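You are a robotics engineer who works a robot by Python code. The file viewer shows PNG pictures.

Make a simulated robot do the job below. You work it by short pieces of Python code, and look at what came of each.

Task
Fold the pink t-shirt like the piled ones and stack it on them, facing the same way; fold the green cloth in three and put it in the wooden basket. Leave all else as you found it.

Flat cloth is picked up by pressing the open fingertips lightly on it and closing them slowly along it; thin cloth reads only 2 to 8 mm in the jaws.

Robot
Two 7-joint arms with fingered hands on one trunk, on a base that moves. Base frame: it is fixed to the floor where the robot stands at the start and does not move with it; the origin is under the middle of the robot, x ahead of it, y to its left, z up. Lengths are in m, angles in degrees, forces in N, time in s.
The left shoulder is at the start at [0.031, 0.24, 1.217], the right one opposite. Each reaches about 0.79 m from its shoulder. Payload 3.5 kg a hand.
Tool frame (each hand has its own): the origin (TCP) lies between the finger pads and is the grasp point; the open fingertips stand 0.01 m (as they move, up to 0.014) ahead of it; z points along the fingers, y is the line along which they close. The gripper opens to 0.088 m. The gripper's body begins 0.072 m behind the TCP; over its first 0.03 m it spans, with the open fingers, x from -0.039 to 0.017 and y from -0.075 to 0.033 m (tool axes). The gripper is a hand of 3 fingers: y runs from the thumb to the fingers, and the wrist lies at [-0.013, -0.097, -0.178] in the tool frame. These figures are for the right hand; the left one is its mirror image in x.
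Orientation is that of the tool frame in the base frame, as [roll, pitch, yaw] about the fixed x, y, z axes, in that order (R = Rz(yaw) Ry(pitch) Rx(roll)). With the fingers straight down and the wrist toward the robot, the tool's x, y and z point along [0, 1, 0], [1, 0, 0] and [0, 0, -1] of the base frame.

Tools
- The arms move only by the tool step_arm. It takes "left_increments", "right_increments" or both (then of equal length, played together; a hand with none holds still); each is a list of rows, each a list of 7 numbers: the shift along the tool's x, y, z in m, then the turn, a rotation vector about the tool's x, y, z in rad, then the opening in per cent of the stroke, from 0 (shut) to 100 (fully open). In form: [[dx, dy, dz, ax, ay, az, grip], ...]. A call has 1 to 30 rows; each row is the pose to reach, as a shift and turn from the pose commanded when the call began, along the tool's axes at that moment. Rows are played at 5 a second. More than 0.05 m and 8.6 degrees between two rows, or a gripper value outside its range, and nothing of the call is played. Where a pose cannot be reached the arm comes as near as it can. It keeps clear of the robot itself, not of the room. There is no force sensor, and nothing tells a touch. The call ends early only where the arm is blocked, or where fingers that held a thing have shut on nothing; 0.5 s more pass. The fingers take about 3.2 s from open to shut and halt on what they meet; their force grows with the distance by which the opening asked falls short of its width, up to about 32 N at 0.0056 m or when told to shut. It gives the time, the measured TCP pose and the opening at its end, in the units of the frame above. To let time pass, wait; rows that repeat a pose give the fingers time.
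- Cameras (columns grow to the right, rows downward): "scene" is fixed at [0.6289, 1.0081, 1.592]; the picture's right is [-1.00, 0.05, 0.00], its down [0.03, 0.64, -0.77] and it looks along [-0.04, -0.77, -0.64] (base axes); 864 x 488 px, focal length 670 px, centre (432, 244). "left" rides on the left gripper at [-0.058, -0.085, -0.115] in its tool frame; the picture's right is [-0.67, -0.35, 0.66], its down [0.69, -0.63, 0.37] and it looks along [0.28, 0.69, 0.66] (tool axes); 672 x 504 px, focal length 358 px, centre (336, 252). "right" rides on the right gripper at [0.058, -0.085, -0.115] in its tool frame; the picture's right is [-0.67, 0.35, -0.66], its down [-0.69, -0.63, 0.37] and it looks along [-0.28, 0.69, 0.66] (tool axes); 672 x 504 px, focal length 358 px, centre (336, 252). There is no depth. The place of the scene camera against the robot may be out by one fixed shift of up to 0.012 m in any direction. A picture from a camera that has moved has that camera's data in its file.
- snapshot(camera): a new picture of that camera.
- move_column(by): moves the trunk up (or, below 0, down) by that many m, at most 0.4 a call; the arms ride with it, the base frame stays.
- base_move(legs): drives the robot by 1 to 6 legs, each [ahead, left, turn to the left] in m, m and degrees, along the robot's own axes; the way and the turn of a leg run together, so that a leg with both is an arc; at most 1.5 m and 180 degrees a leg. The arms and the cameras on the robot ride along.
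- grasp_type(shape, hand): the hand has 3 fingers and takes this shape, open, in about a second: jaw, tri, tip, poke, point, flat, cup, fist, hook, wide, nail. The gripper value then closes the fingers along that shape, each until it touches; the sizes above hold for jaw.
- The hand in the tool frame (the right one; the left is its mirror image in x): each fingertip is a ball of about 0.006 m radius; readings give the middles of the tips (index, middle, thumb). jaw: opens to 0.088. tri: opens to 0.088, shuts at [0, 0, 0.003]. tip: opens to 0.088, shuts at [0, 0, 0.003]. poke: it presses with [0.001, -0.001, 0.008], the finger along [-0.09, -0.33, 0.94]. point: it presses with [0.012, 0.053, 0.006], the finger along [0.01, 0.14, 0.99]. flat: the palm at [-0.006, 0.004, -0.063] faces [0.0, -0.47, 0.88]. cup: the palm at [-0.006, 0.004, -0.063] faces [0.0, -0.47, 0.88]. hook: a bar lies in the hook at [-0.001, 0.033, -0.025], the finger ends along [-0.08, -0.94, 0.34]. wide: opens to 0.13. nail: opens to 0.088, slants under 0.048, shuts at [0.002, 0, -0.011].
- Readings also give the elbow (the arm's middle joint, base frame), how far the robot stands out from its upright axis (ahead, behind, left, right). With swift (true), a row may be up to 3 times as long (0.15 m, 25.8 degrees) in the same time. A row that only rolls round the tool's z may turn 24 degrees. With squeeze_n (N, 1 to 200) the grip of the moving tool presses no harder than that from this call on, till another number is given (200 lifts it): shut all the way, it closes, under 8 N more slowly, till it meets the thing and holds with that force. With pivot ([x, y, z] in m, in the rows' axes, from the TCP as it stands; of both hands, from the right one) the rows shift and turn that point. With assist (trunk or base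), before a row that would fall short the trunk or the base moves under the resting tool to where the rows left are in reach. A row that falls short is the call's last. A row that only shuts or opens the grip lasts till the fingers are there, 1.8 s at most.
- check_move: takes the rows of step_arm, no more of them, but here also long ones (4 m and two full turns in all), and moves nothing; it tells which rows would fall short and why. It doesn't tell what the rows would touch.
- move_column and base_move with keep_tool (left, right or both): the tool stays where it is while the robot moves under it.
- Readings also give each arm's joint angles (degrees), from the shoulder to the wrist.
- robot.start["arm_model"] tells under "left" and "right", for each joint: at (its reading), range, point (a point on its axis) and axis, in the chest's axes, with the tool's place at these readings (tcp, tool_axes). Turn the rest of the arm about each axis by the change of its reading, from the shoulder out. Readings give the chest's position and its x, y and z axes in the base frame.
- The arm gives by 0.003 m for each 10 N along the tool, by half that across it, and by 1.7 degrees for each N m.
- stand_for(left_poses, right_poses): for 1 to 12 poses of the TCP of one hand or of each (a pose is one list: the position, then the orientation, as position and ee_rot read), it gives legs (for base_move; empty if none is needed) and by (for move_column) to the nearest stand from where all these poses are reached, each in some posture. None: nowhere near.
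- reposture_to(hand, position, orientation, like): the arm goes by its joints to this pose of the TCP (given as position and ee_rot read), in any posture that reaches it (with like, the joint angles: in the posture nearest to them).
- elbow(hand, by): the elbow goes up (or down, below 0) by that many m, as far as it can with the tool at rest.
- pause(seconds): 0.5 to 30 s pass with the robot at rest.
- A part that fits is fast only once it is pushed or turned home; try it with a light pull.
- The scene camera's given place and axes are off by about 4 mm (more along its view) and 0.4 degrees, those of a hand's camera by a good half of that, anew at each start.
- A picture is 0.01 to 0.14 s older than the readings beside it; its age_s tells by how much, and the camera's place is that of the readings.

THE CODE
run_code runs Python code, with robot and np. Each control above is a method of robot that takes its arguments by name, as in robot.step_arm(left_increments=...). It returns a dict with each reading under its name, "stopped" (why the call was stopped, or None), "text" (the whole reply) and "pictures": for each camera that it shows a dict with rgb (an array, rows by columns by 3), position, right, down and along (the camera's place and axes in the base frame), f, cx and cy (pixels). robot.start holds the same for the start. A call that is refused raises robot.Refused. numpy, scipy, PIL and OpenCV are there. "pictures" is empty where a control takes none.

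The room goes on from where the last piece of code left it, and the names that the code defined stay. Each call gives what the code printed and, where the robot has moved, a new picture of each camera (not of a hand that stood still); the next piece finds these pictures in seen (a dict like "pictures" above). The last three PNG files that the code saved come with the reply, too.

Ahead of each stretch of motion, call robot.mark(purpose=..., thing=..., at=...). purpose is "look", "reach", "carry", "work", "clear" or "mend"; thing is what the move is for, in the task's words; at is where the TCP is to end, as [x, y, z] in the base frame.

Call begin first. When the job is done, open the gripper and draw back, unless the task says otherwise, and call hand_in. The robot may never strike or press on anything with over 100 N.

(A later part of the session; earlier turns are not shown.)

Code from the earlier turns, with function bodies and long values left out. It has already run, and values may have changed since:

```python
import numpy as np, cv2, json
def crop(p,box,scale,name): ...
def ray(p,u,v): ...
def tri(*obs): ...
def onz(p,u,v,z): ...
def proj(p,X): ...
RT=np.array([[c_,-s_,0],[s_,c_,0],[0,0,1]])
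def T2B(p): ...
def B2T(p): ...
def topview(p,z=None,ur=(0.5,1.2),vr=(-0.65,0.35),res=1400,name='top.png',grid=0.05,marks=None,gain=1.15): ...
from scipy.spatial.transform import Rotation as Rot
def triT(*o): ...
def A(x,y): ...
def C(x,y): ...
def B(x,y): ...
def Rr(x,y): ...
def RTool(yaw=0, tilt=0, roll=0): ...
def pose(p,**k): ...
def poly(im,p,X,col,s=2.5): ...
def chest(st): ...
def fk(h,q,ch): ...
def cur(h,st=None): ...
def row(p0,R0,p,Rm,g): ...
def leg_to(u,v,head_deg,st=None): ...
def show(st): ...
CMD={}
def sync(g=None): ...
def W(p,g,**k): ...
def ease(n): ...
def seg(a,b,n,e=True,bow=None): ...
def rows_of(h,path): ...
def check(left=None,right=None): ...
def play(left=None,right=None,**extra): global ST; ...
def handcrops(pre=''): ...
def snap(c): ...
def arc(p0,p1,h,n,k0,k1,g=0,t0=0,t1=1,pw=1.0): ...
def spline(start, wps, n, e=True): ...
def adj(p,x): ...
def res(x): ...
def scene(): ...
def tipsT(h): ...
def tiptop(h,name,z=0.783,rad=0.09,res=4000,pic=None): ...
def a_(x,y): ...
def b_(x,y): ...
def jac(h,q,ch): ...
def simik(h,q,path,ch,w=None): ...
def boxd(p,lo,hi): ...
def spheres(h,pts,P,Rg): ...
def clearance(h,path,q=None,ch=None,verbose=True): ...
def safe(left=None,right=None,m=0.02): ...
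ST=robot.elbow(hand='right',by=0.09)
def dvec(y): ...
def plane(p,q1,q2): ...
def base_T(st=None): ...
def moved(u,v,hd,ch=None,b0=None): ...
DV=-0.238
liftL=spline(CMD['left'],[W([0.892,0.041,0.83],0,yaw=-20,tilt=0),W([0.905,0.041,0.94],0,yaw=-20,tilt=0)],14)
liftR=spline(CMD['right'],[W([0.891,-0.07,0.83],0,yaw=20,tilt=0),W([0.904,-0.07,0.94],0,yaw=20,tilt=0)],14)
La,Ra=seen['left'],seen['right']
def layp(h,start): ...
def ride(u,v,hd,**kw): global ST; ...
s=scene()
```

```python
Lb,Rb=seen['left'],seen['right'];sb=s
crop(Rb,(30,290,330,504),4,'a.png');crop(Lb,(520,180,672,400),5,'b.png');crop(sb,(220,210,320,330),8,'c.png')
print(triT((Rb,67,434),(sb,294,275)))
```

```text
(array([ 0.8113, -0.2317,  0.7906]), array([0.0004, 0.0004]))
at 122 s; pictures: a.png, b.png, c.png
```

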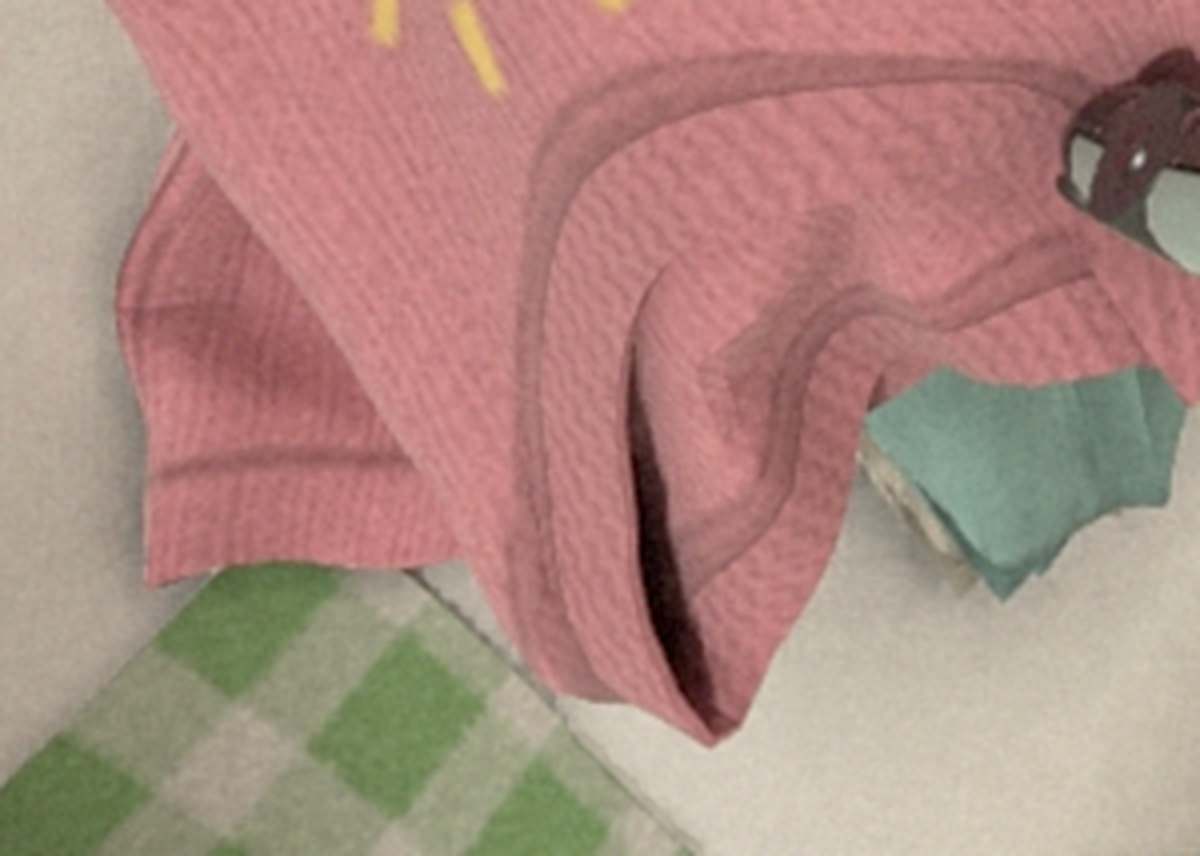

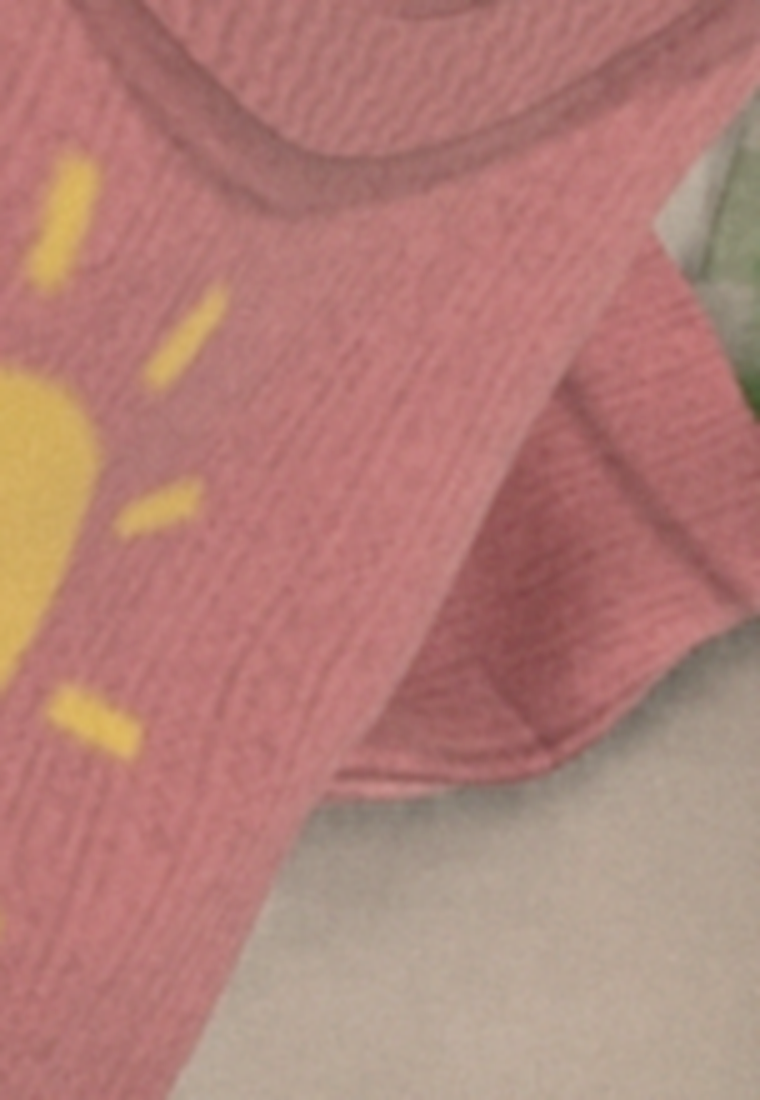

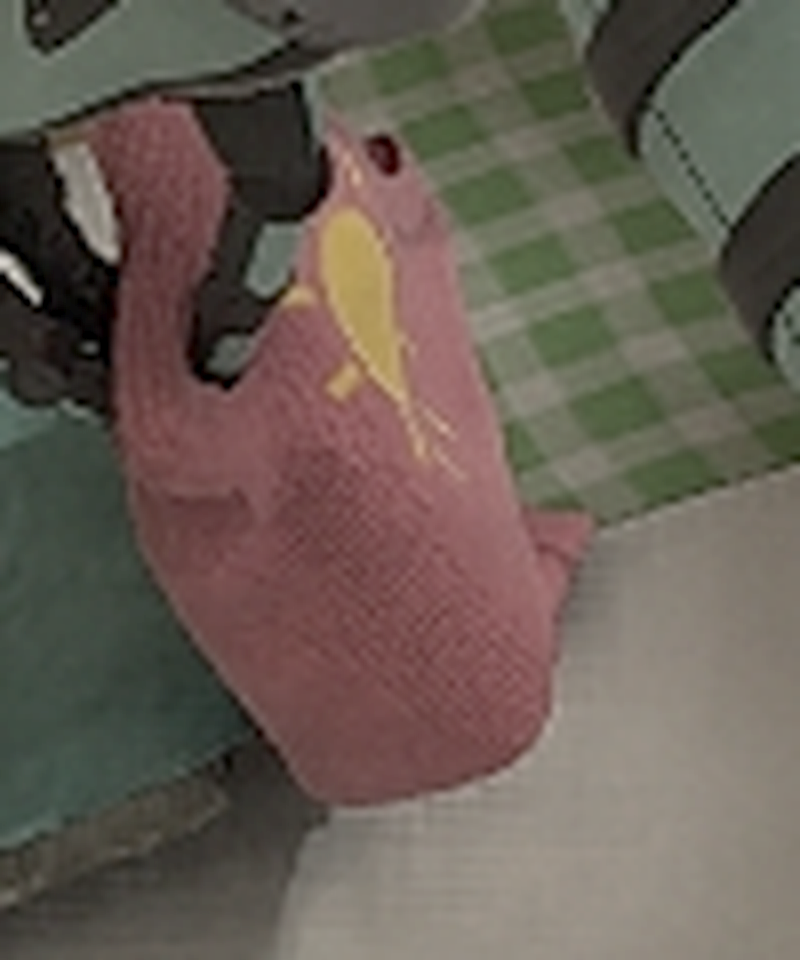

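```python
topview(Rb,z=0.79,ur=(0.74,0.98),vr=(-0.36,-0.08),res=3500,name='a.png',grid=0.02)
topview(Lb,z=0.79,ur=(0.74,0.98),vr=(-0.36,-0.08),res=3500,name='b.png',grid=0.02)
crop(Ra,(30,290,330,504),4,'c.png')
```

```text
at 122 s; pictures: a.png, b.png, c.png
```

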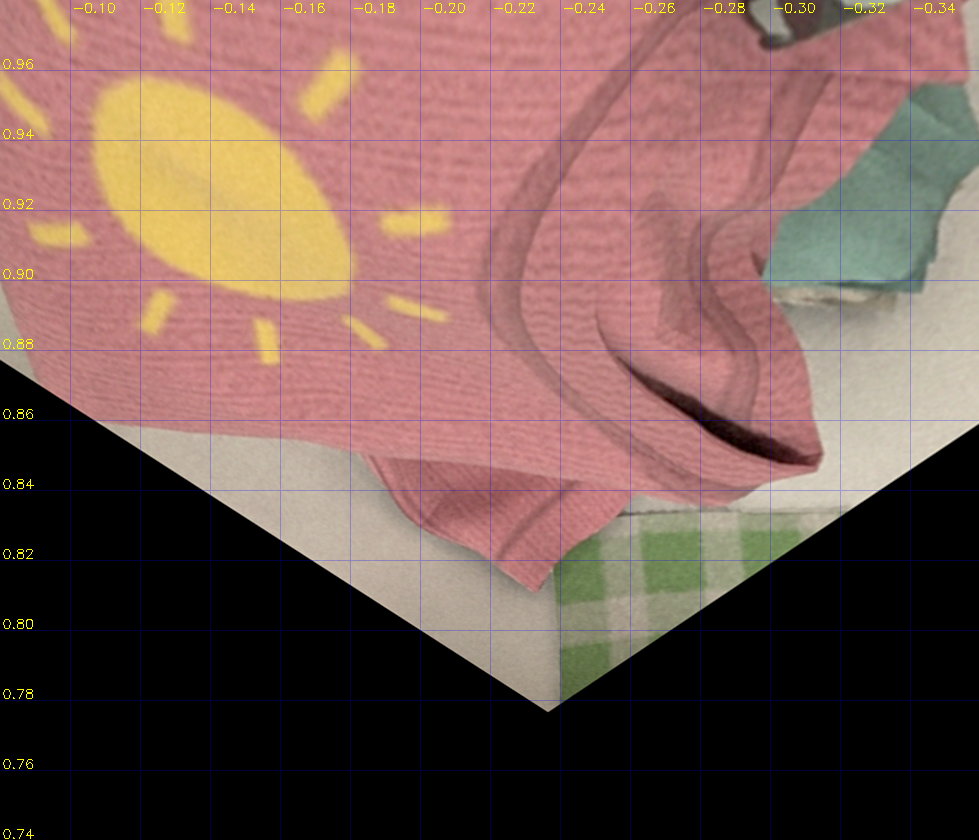

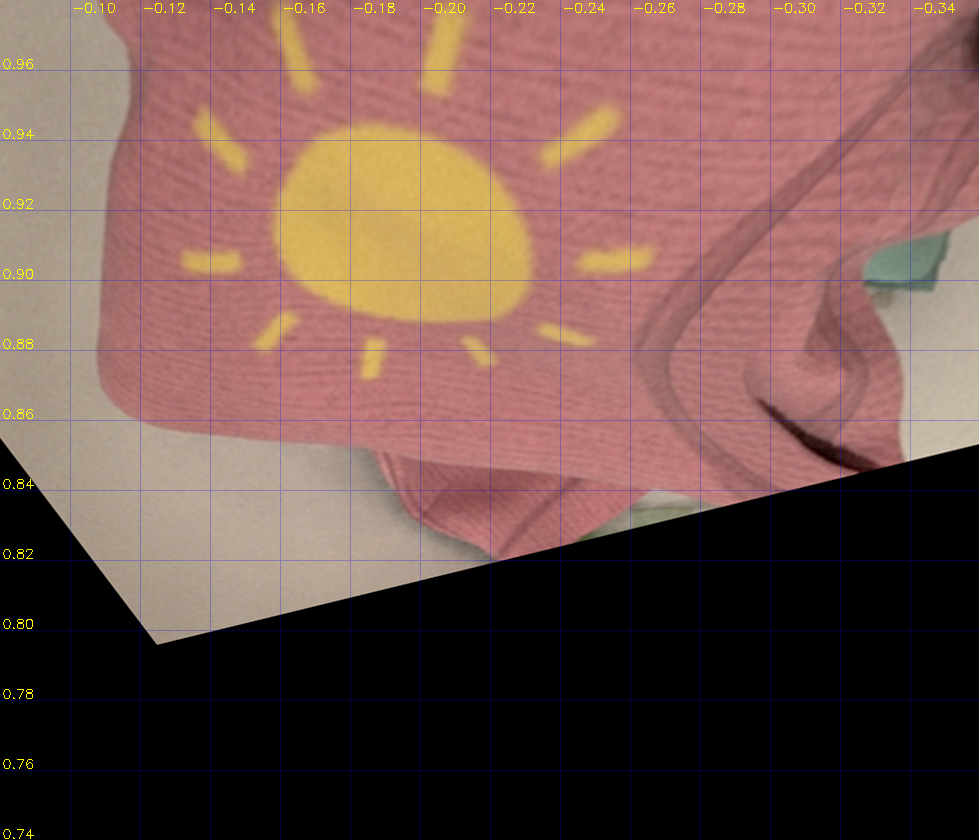

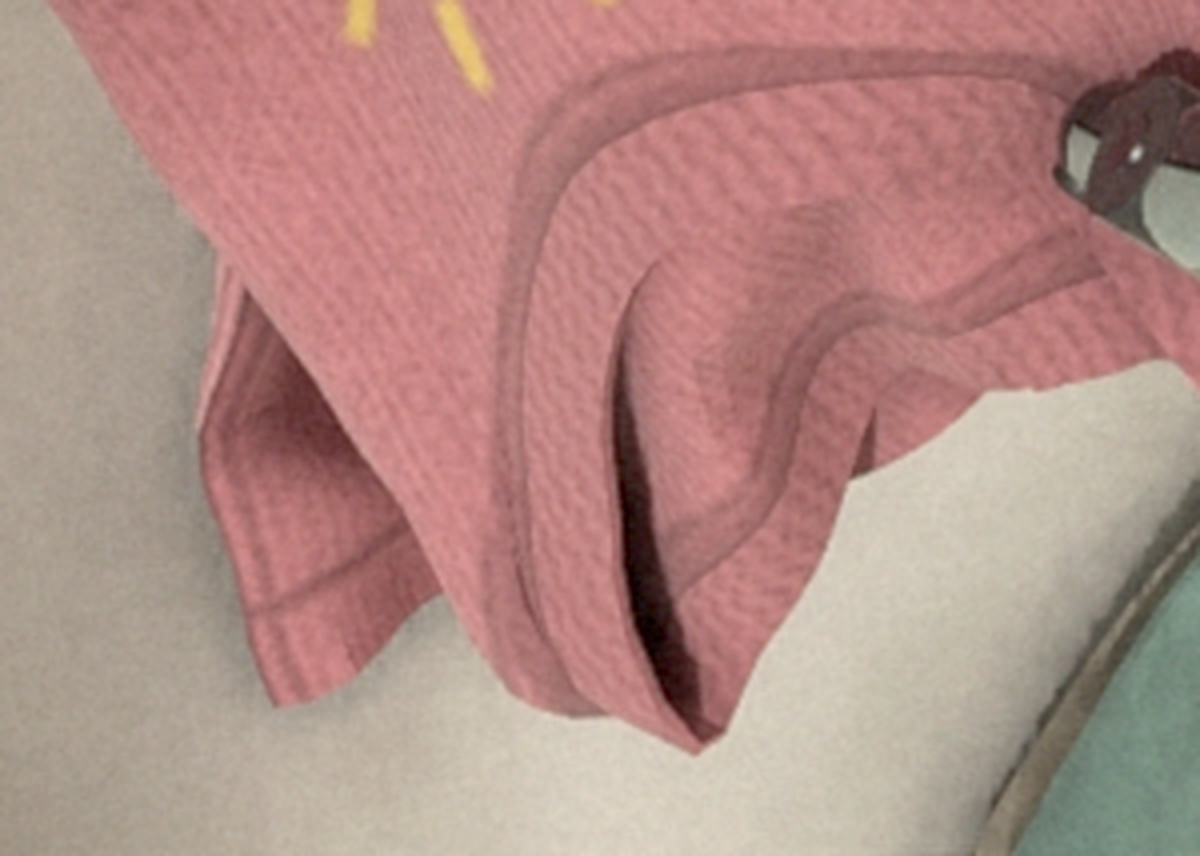

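```python
def layp(h):
    v=(0.041 if h=='left' else -0.07)+DV;y=-20 if h=='left' else 20
    return spline(CMD[h],[W([0.912,v+0.008,0.945],0,yaw=y-1,tilt=-3),W([0.932,v,0.908],0,yaw=y,tilt=-2),W([0.965,v,0.868],0,yaw=y,tilt=0),W([1.004,v,0.832],0,yaw=y,tilt=0)],24)
pl,pr=layp('left'),layp('right')
if safe(pl,pr):
    play(pl,pr);show(ST)
    s=scene();crop(s,(110,190,330,370),5,'a.png')
```

```text
left clear: [(('palm', 'pile'), np.float64(0.093), 23), (('flange', 'pile'), np.float64(0.099), 23), (('cam', 'pile'), np.float64(0.112), 23)] end q [ 85.  17. -49.  53.  61. -79.  62.] elbow [0.7385 0.0723 0.9923] ikerr 0.0003
right clear: [(('elbow', 'wallR'), np.float64(0.04), 4), (('palm', 'pile'), np.float64(0.093), 23), (('forearm', 'wallR'), np.float64(0.096), 9)] end q [ 77.  30. -35.  56.  75. -75.  21.] elbow [ 0.6423 -0.4281  0.9737] ikerr 0.0002
every row is in reach
left err mm [-4.  -0.7  4.1] tips [[-0.0053, 0.0097, 0.0025], [0.0092, 0.0083, 0.0019], [-0.0028, -0.0061, 0.001]]
right err mm [-3.9 -0.2  3.2] tips [[0.0047, 0.0105, 0.0039], [-0.01, 0.0095, 0.0024], [0.0021, -0.0062, 0.0002]]
left T [ 1.     -0.1977  0.8361] rot [-179.7, 0.2, 94.0] w 0.0089 elbow [0.736  0.0736 0.994 ] q [85.4, 16.5, -48.8, 53.7, 61.5, -80.1, 62.6]
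right T [ 1.0001 -0.3082  0.8352] rot [179.7, -0.1, 133.8] w 0.007 elbow [ 0.6371 -0.4313  0.975 ] q [76.0, 30.7, -35.8, 58.1, 75.6, -75.2, 22.4]
base [ 0.3121 -0.0736] -9.417143631504317 chest [ 0.3545 -0.0778  1.0728] t 127.7 stopped None
at 128 s; pictures: scene, right, left, a.png
```

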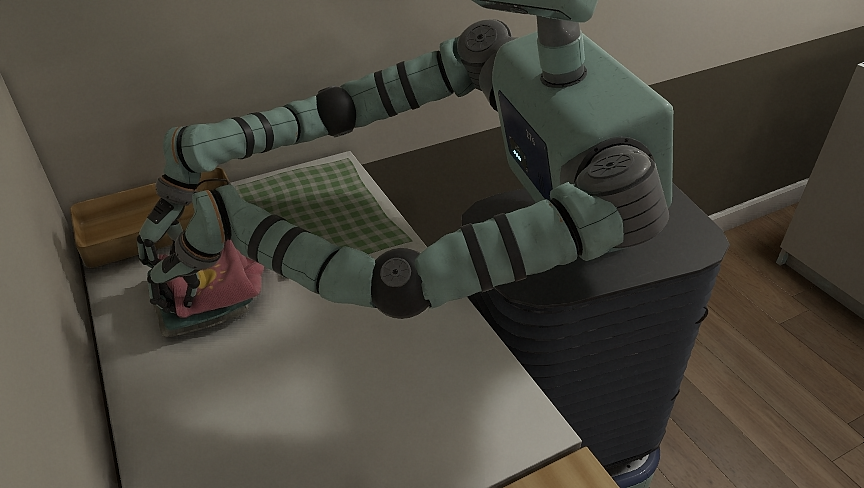

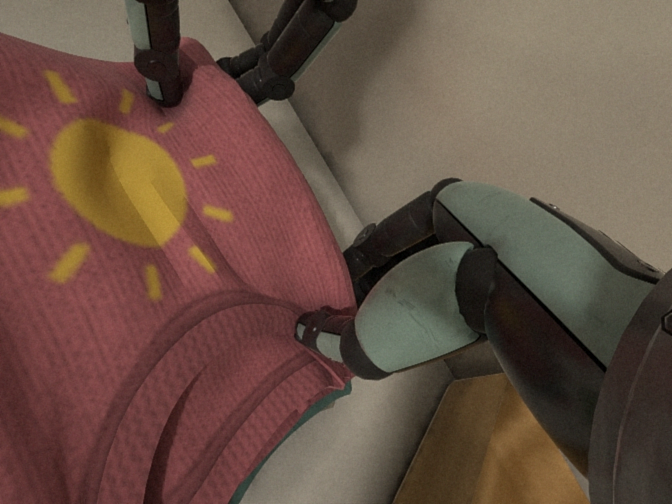

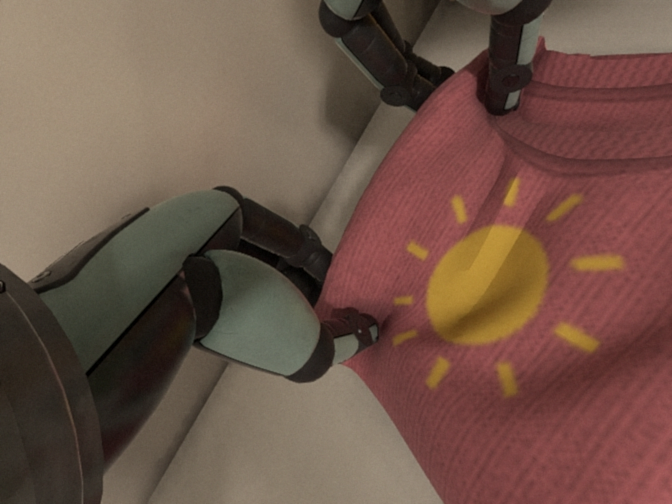

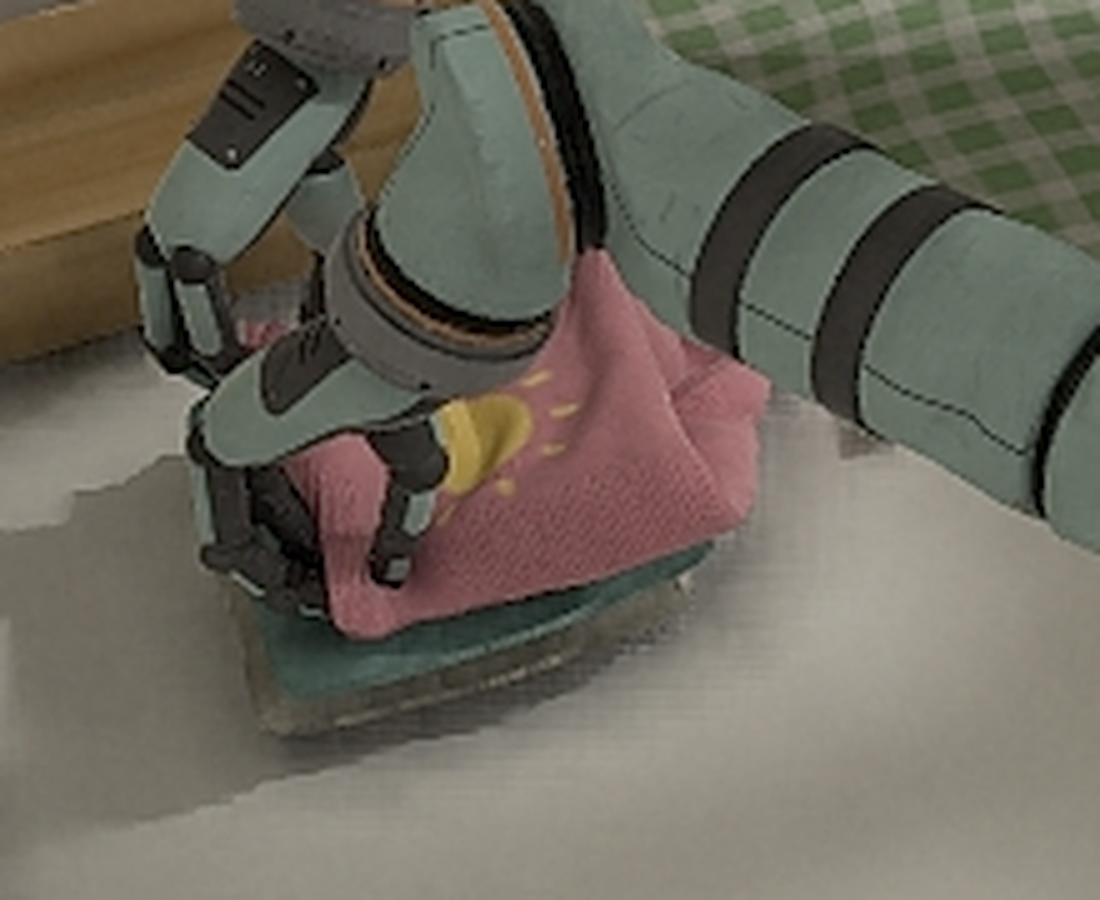

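```python
Lc,Rc_=seen['left'],seen['right'];s_=s
print('ray',triT((Lc,437,372),(Rc_,57,87)),triT((Lc,598,263),(Rc_,153,282)),triT((Lc,576,338),(Rc_,66,263)))
for z in (0.82,0.83,0.84):
    print(z,'fold near',B2T(onz(s,110+740/5,190+520/5,z)),'fold far',B2T(onz(s,110+375/5,190+635/5,z)),'near sh',B2T(onz(s,110+597/5,190+250/5,z)),'flap',B2T(onz(s,110+770/5,190+380/5,z-0.02)))
topview(s,z=0.825,ur=(0.8,1.1),vr=(-0.42,-0.1),res=2500,name='a.png',grid=0.02);
topview(Rc_,z=0.82,ur=(0.85,1.1),vr=(-0.42,-0.14),res=2500,name='b.png',grid=0.02);
```

```text
ray (array([ 0.9497, -0.2048,  0.8479]), array([0.0008, 0.0008])) (array([ 0.9437, -0.2611,  0.8262]), array([0.0081, 0.0081])) (array([ 0.9407, -0.2379,  0.7927]), array([0.0023, 0.0023]))
0.82 fold near [ 0.8843 -0.1814  0.82  ] fold far [ 1.0015 -0.1831  0.82  ] near sh [ 0.8919 -0.3419  0.82  ] flap [ 0.8528 -0.2679  0.8   ]
0.83 fold near [ 0.8856 -0.1705  0.83  ] fold far [ 1.0013 -0.1722  0.83  ] near sh [ 0.8931 -0.3289  0.83  ] flap [ 0.8545 -0.2562  0.81  ]
0.84 fold near [ 0.8869 -0.1596  0.84  ] fold far [ 1.0011 -0.1613  0.84  ] near sh [ 0.8943 -0.3159  0.84  ] flap [ 0.8561 -0.2445  0.82  ]
at 128 s; pictures: a.png, b.png
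```

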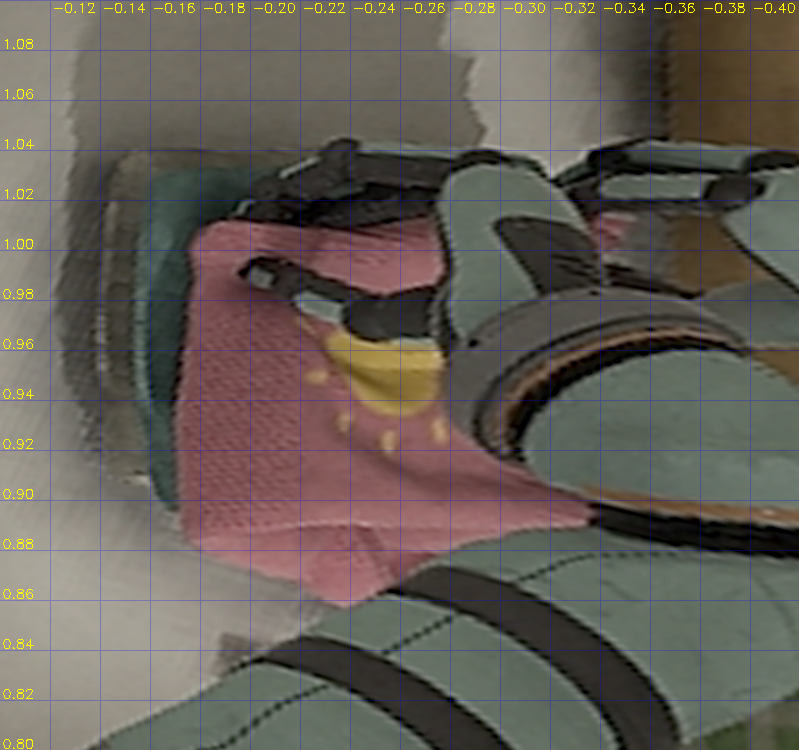

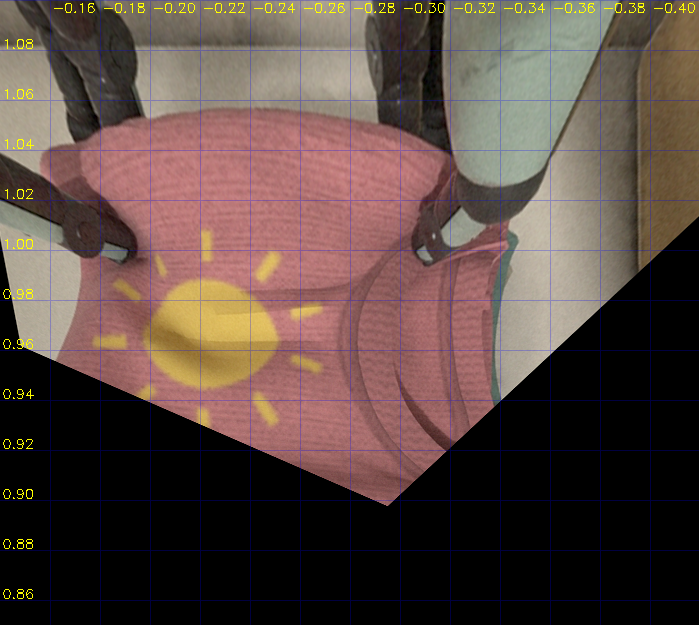

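```python
def relp(h):
    v=(0.041 if h=='left' else -0.07)+DV;y=-20 if h=='left' else 20;sg=1 if h=='left' else -1
    a=seg(CMD[h],W([1.013,v,0.829],0,yaw=y,tilt=2),3)
    b=seg(a[-1],W([1.030,v,0.833],42,yaw=y,tilt=4),8,e=False)
    c=spline(b[-1],[W([1.046,v,0.842],48,yaw=y,tilt=8),W([1.046,v,0.865],48,yaw=y,tilt=11),W([1.01,v+sg*0.01,0.92],42,yaw=y,tilt=10)],11)
    return a+b+c
pl,pr=relp('left'),relp('right')
if safe(pl,pr):
    robot.mark(purpose='carry',thing='pink t-shirt',at=list(T2B([1.013,-0.25,0.83])))
    play(pl[:3],pr[:3])
    robot.mark(purpose='clear',thing='pink t-shirt',at=list(pl[-1][0]))
    play(pl[3:],pr[3:]);show(ST)
    s=scene();crop(s,(110,190,330,370),5,'a.png')
```

```text
left clear: [(('palm', 'pile'), np.float64(0.088), 2), (('flange', 'pile'), np.float64(0.094), 2), (('cam', 'pile'), np.float64(0.106), 2)] end q [ 87.  24. -47.  67.  59. -84.  69.] elbow [0.7467 0.1053 1.0143] ikerr 0.0002
right clear: [(('elbow', 'wallR'), np.float64(0.081), 21), (('palm', 'pile'), np.float64(0.088), 2), (('flange', 'pile'), np.float64(0.094), 2)] end q [ 78.  36. -32.  66.  77. -74.  23.] elbow [ 0.6329 -0.4552  0.9961] ikerr 0.0003
every row is in reach
left err mm [-4.7 -0.4  6.5] tips [[-0.0067, 0.0088, 0.0026], [0.0086, 0.0086, 0.0028], [-0.0028, -0.0061, 0.001]]
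right err mm [-4.4  0.2  5.3] tips [[0.0047, 0.0105, 0.0039], [-0.0105, 0.0088, 0.0037], [0.0021, -0.0062, 0.0002]]
left err mm [-1.9  0.  -1. ] tips [[-0.0047, 0.0243, 0.003], [0.0098, 0.0252, 0.0029], [0.0001, -0.0252, 0.0028]]
right err mm [-2.7 -0.9  0.1] tips [[0.006, 0.0238, 0.0034], [-0.0088, 0.0239, 0.0028], [-0.0012, -0.0255, 0.0019]]
left T [ 1.0081 -0.187   0.919 ] rot [170.1, 0.0, 94.0] w 0.0381 elbow [0.747  0.1103 1.014 ] q [86.6, 24.3, -47.1, 69.7, 59.1, -85.1, 70.0]
right T [ 1.0073 -0.3189  0.9201] rot [169.6, 0.0, 134.1] w 0.0374 elbow [ 0.6281 -0.4612  0.993 ] q [76.4, 37.0, -31.2, 69.3, 76.5, -75.1, 25.3]
base [ 0.3122 -0.0736] -9.417143631504317 chest [ 0.3579 -0.0782  1.073 ] t 136.3 stopped None
at 136 s; pictures: scene, right, left, a.png
```

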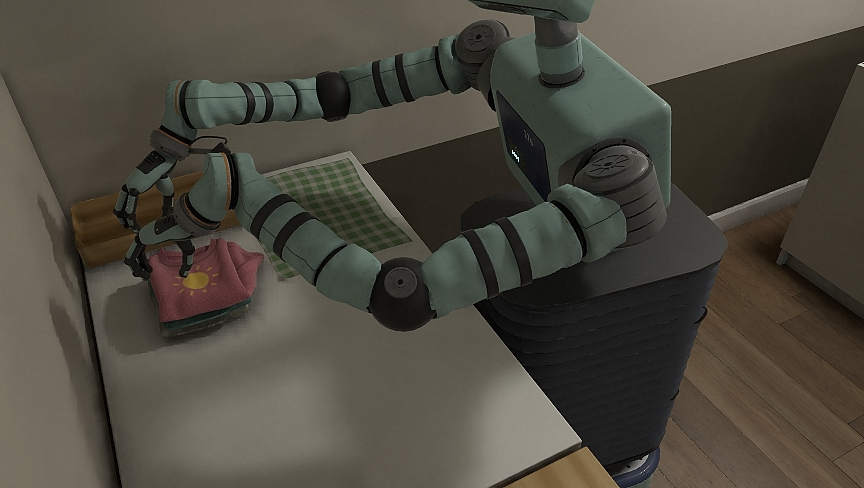

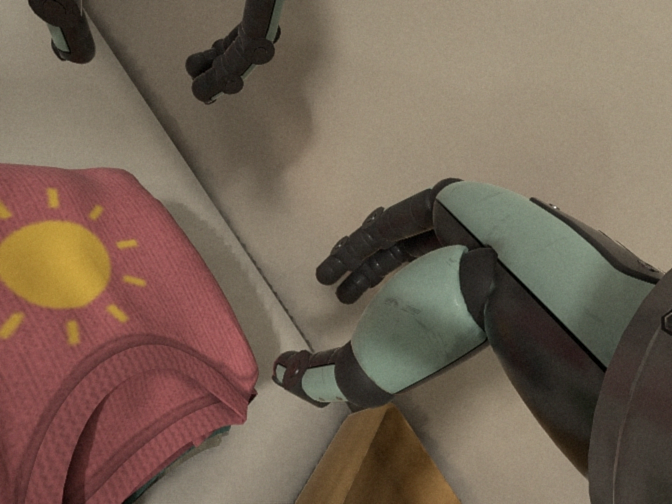

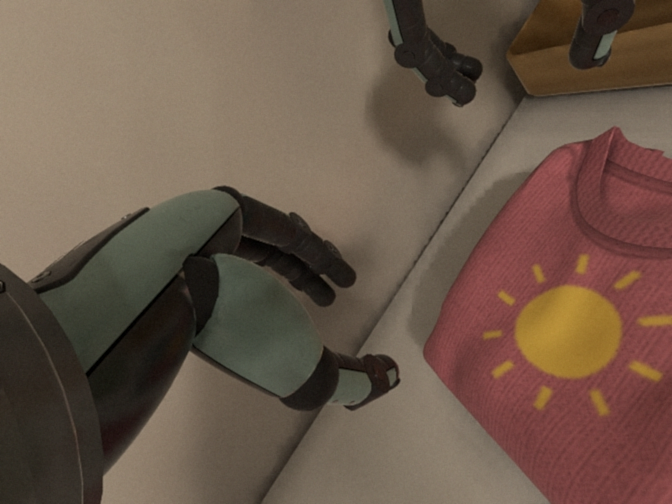

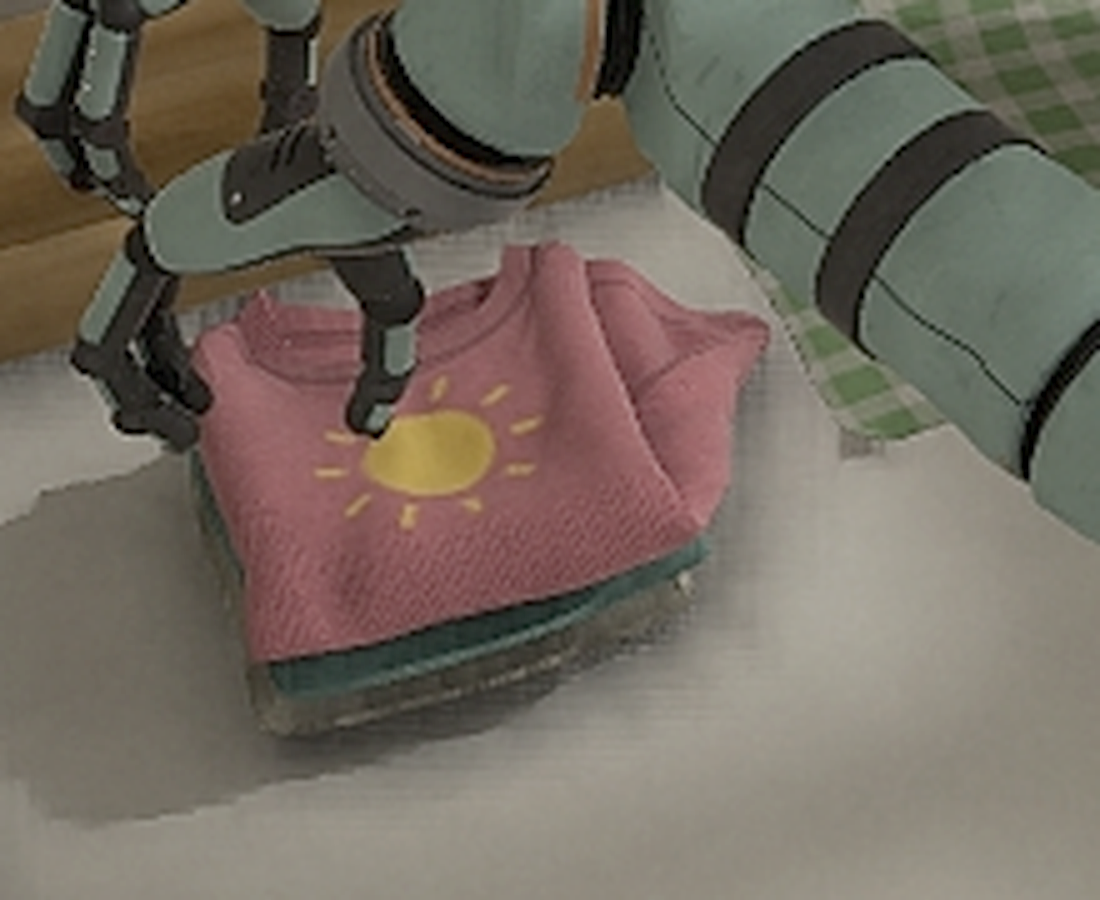

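```python
sd=s;Ld,Rd=seen['left'],seen['right']
crop(sd,(195,225,290,320),11,'a.png')
topview(sd,z=0.825,ur=(0.8,1.1),vr=(-0.42,-0.1),res=2500,name='b.png',grid=0.02);
print('rays',triT((Ld,492,335),(Rd,96,212)),triT((Ld,542,399),(Rd,2,208)),triT((Ld,583,263),(Rd,119,315)))
print('neck tip',triT((Ld,616,128),(Rd,244,423)),'fold far',triT((Ld,424,352),(Rd,125,170)))
```

```text
rays (array([ 0.9948, -0.2159,  0.848 ]), array([0.0005, 0.0005])) (array([ 0.9631, -0.2032,  0.8429]), array([0.0003, 0.0003])) (array([ 0.9792, -0.2672,  0.8432]), array([0.0005, 0.0005]))
neck tip (array([ 1.0058, -0.3482,  0.8374]), array([0.0009, 0.0009])) fold far (array([ 1.032 , -0.1868,  0.8368]), array([0.0005, 0.0005]))
at 136 s; pictures: a.png, b.png
```

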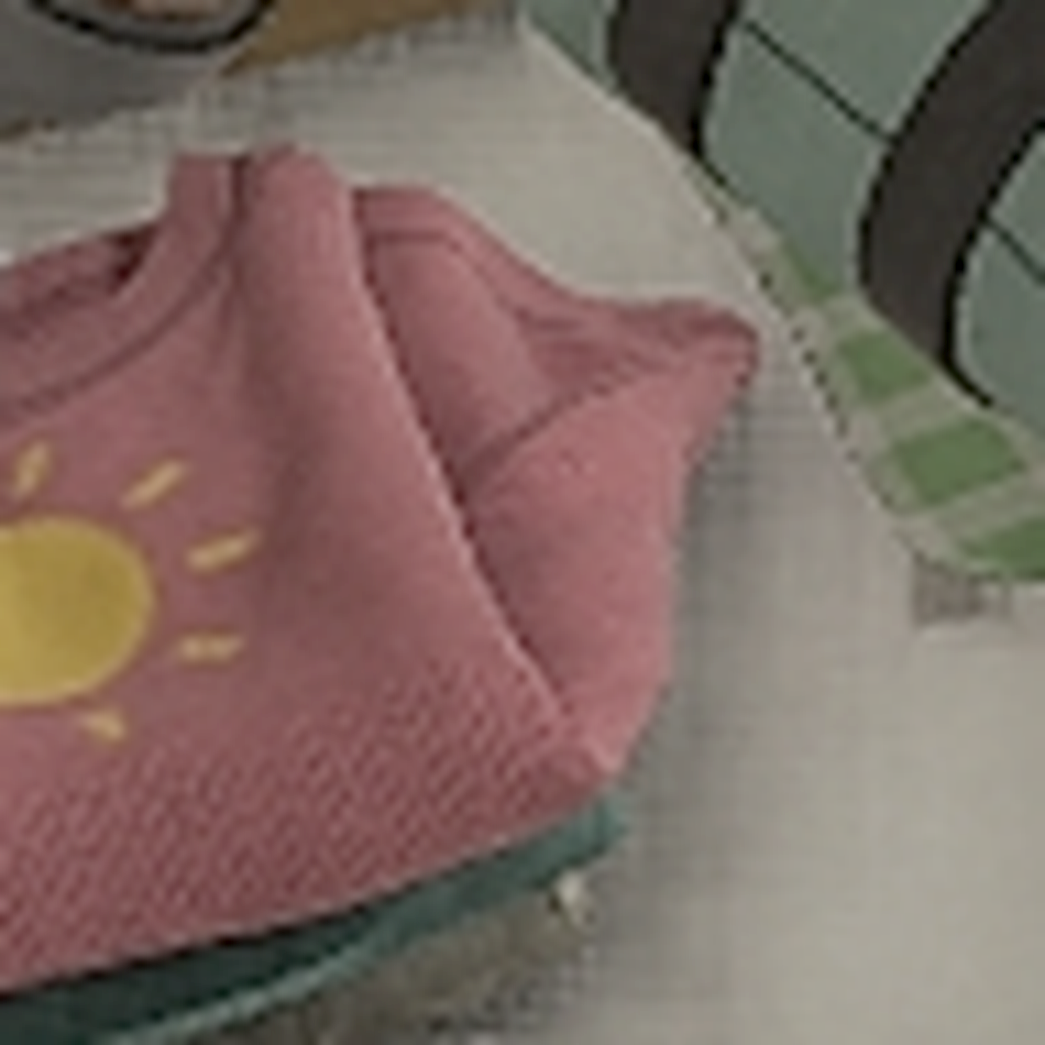

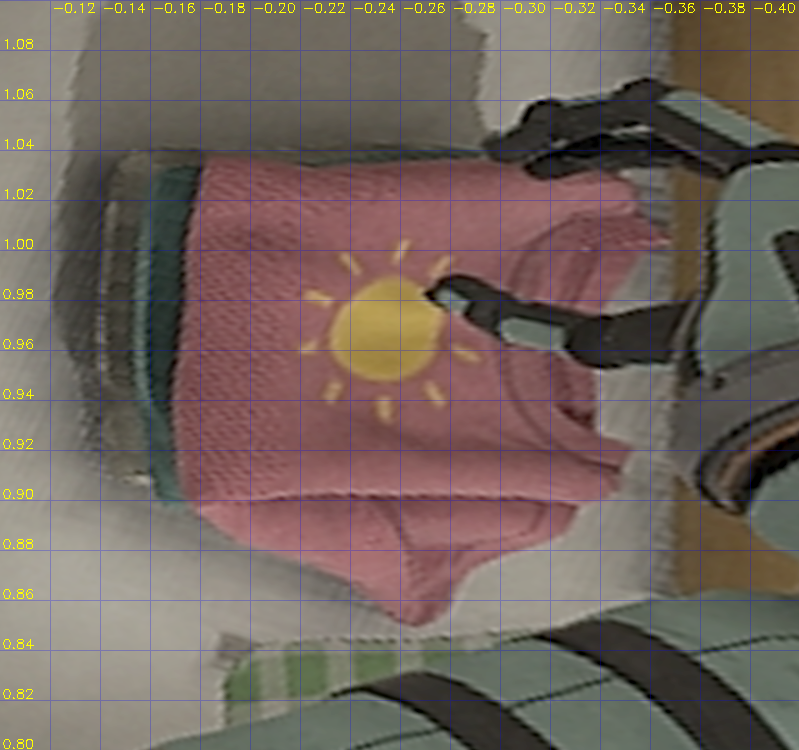

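```python
def chest_at(col,b=None):
    # col: trunk height against the start (<=0)
    u,v,hd=b or base_T();f=col/-0.14
    x=-0.004+0.051*f;z=1.219-0.147*f;pit=4.1+9.7*f
    Rz=RT@Rot.from_euler('z',hd,degrees=True).as_matrix()
    return T2B([u,v,0])+Rz@np.array([x,0,z]),Rz@Rot.from_euler('y',pit,degrees=True).as_matrix()
def swivel_to(h,q,ch,dz):
    q=np.array(q,float);P,Rg,pts=fk(h,q,ch);z0=pts[3][2]
    for it in range(200):
        p,Rm,J=jac(h,q,ch);n=np.linalg.svd(J)[2][-1]
        z=fk(h,q,ch)[2][3][2]
        if abs(z-z0-dz)<0.002: break
        g=(fk(h,q+n*0.5,ch)[2][3][2]-z)
        q=q+n*np.sign(g)*np.sign(z0+dz-z)*0.8
        q=simik(h,q,[(P,Rg,0)],ch)[-1][0]
    return q
print(np.round(B2T(RTool(roll=30)[:,2]),2))
for col,dz in ((-0.07,0),(-0.07,-0.03),(-0.08,-0.04),(-0.14,-0.04)):
    ch=chest_at(col);q=ST['right_joint angles'];P,Rg,_=fk('right',q,ch);st=(P,Rg,42)
    q=swivel_to('right',q,ch,dz) if dz else q
    pa=spline(st,[W([0.87,-0.31,0.90],40,yaw=5,roll=20),W([0.858,-0.30,0.805],40,yaw=5,roll=30),W([0.885,-0.335,0.83],0,yaw=0,roll=32),W([0.945,-0.345,0.828],0,yaw=0,roll=35)],25)
    print(col,dz,B2T(P));c,o=clearance('right',pa,q=q,ch=ch);print([x[1][3].round(3) for x in o[::6]])
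```

```text
[-0.    0.5  -0.87]
-0.07 0 [ 0.992  -0.3175  1.0527]
right clear: [(('elbow', 'wallR'), np.float64(0.021), 10), (('palm', 'basket'), np.float64(0.044), 24), (('flange', 'basket'), np.float64(0.046), 24)] end q [ 54.  31. -24.  55.  91. -60.  22.] elbow [ 0.5613 -0.4611  0.9832] ikerr 0.0
[array([ 0.609, -0.467,  1.087]), array([ 0.567, -0.504,  1.044]), array([ 0.521, -0.512,  0.987]), array([ 0.502, -0.501,  0.957]), array([ 0.561, -0.461,  0.983])]
-0.07 -0.03 [ 0.992  -0.3175  1.0527]
right clear: [(('palm', 'basket'), np.float64(0.044), 24), (('flange', 'basket'), np.float64(0.046), 24), (('elbow', 'wallR'), np.float64(0.066), 9)] end q [ 52.  23.  -7.  54.  80. -69.  21.] elbow [ 0.5619 -0.4324  0.9631] ikerr 0.0
[array([ 0.615, -0.437,  1.057]), array([ 0.571, -0.465,  1.   ]), array([ 0.518, -0.465,  0.941]), array([ 0.498, -0.454,  0.919]), array([ 0.562, -0.432,  0.963])]
-0.08 -0.04 [ 0.9944 -0.3179  1.0339]
right clear: [(('palm', 'basket'), np.float64(0.044), 24), (('flange', 'basket'), np.float64(0.046), 24), (('elbow', 'table'), np.float64(0.063), 16)] end q [ 52.  20.   1.  58.  75. -76.  23.] elbow [ 0.5641 -0.4203  0.9433] ikerr 0.0
[array([ 0.62 , -0.421,  1.031]), array([ 0.576, -0.442,  0.971]), array([ 0.52 , -0.438,  0.912]), array([ 0.504, -0.432,  0.897]), array([ 0.564, -0.42 ,  0.943])]
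-0.14 -0.04 [ 1.007  -0.32    0.9213]
right clear: [(('elbow', 'table'), np.float64(0.001), 15), (('forearm', 'table'), np.float64(0.03), 15), (('palm', 'basket'), np.float64(0.044), 24)] end q [ 54.  23.   3.  74.  77. -89.  38.] elbow [ 0.5773 -0.4345  0.8731] ikerr 0.0003
[array([ 0.633, -0.424,  0.945]), array([ 0.59 , -0.453,  0.899]), array([ 0.542, -0.452,  0.851]), array([ 0.531, -0.448,  0.841]), array([ 0.577, -0.434,  0.873])]
at 136 s; pictures: none, as the robot has not moved
```

```python
robot.mark(purpose='mend',thing='pink t-shirt',at=list(T2B([0.86,-0.31,0.88])))
ST=robot.move_column(by=0.07);show(ST)
ST=robot.elbow(hand='right',by=-0.035);show(ST)
sync()
pr=spline(CMD['right'],[W([0.91,-0.32,0.94],42,yaw=10,roll=12),W([0.86,-0.318,0.875],42,yaw=5,roll=25)],12)
pl=spline(CMD['left'],[W([0.90,-0.15,0.96],42,yaw=-35,tilt=8),W([0.82,-0.14,0.90],42,yaw=-50,tilt=5)],12)
if safe(pl,pr):
    play(pl,pr);show(ST)
    s=scene();crop(s,(110,190,330,370),5,'a.png')
```

```text
left T [ 1.0084 -0.1872  0.9872] rot [170.6, 0.1, 94.0] w 0.0381 elbow [0.7    0.0667 1.065 ] q [77.9, 10.2, -26.7, 56.4, 43.9, -83.6, 53.4]
right T [ 1.0081 -0.3191  0.9885] rot [170.0, -0.3, 133.7] w 0.0374 elbow [ 0.6167 -0.4232  1.075 ] q [74.4, 28.7, -26.4, 55.5, 73.2, -73.0, 15.8]
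base [ 0.3121 -0.0736] -9.417143631504317 chest [ 0.3297 -0.0735  1.1477] t 137.8 stopped None
left T [ 1.0083 -0.1868  0.9886] rot [170.4, 0.1, 94.0] w 0.0381 elbow [0.7013 0.0672 1.064 ] q [78.0, 10.4, -26.7, 56.9, 44.0, -83.9, 53.7]
right T [ 1.0077 -0.3187  0.9899] rot [169.9, -0.3, 133.8] w 0.0374 elbow [ 0.6222 -0.3621  1.042 ] q [71.7, 12.6, 6.7, 55.8, 51.5, -87.3, 6.6]
base [ 0.3122 -0.0736] -9.417143631504317 chest [ 0.3301 -0.0733  1.1471] t 139.0 stopped None
left clear: [(('elbow', 'table'), np.float64(0.093), 11), (('elbow', 'table2'), np.float64(0.127), 11), (('forearm', 'table'), np.float64(0.14), 11)] end q [ 46.  20. -30. 106.  63. -98.  43.] elbow [0.6346 0.175  0.9326] ikerr 0.0
right clear: [(('elbow', 'table'), np.float64(0.069), 11), (('forearm', 'table'), np.float64(0.109), 11), (('palm', 'basket'), np.float64(0.113), 11)] end q [  42.    3.   17.   90.   63. -110.   33.] elbow [ 0.522  -0.3446  0.9047] ikerr 0.0
every row is in reach
left err mm [-0.4 -0.1 -0.5] tips [[-0.0047, 0.0243, 0.003], [0.0098, 0.0252, 0.0029], [0.0001, -0.0252, 0.0028]]
right err mm [-0.2 -0.2 -0.1] tips [[0.006, 0.0238, 0.0034], [-0.0088, 0.0239, 0.0028], [-0.0012, -0.0255, 0.0019]]
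left T [ 0.8196 -0.1401  0.8995] rot [174.8, -0.3, 64.3] w 0.0381 elbow [0.637  0.1828 0.94  ] q [47.0, 21.8, -31.6, 106.7, 62.7, -96.5, 44.3]
right T [ 0.8598 -0.3182  0.8749] rot [179.9, -24.7, 119.4] w 0.0374 elbow [ 0.5089 -0.3923  0.909 ] q [39.6, 13.4, 5.2, 90.3, 69.1, -101.7, 37.8]
base [ 0.3122 -0.0736] -9.417143631504317 chest [ 0.3285 -0.073   1.1481] t 141.8 stopped None
at 142 s; pictures: scene, right, left, a.png
```

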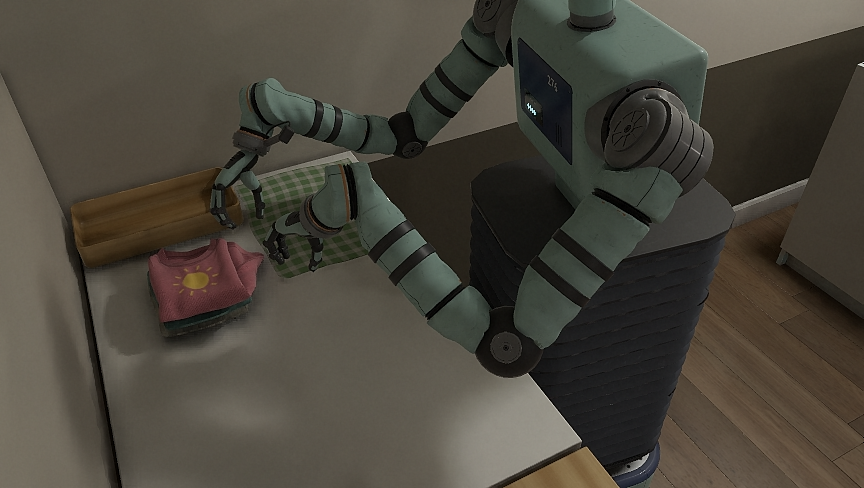

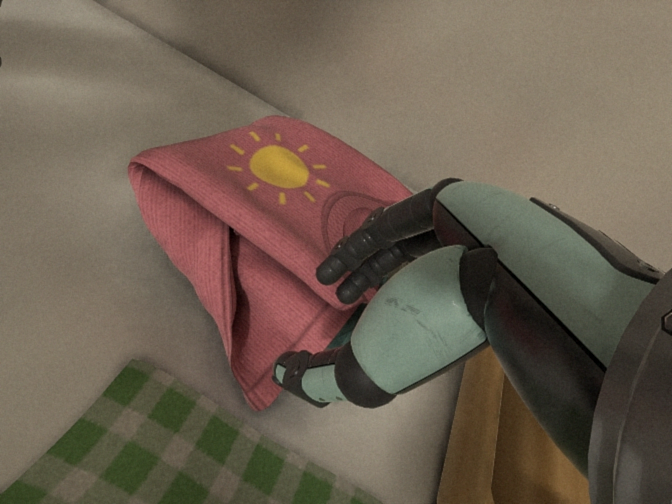

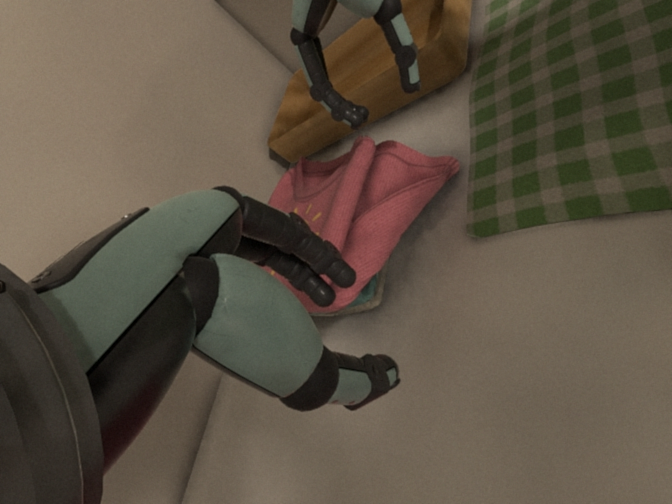

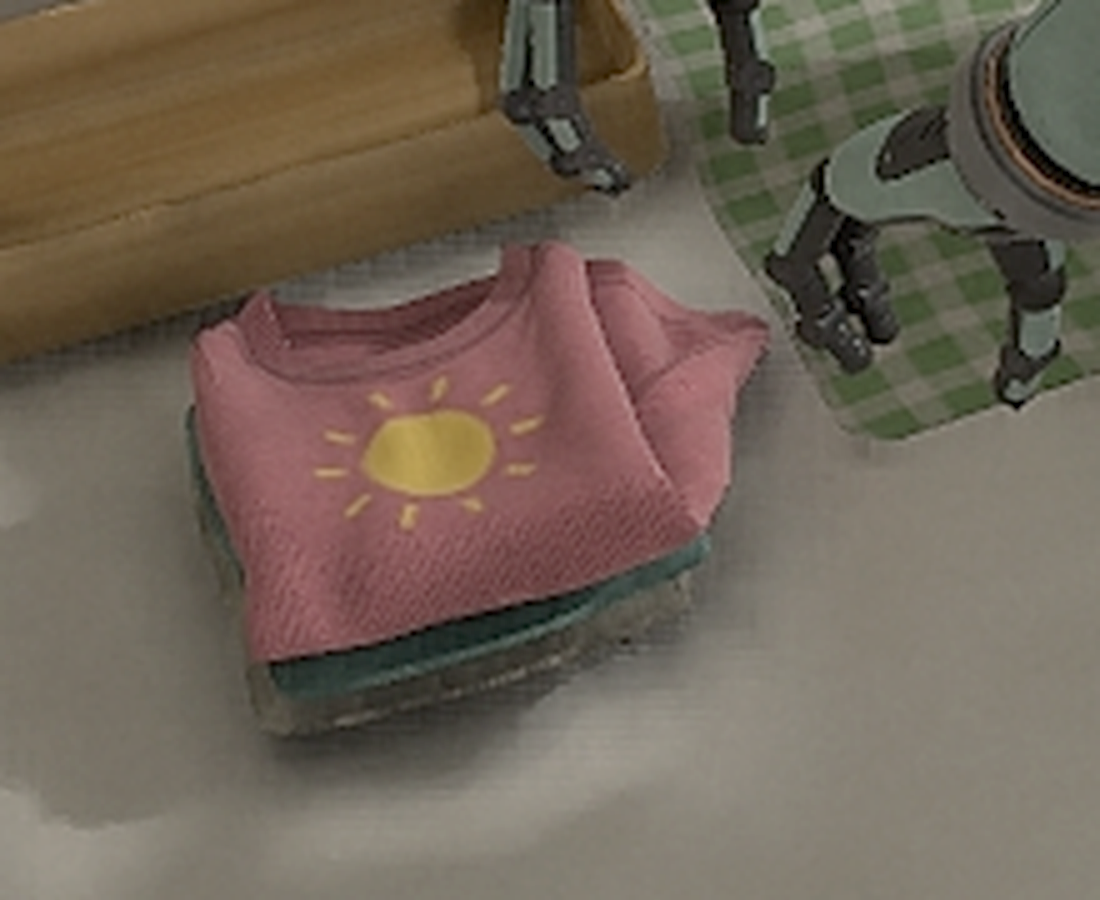

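```python
Le,Re,se=seen['left'],seen['right'],s
crop(Re,(110,110,410,430),3.5,'a.png');crop(Le,(260,110,490,330),5,'b.png')
```

```text
at 142 s; pictures: a.png, b.png
```

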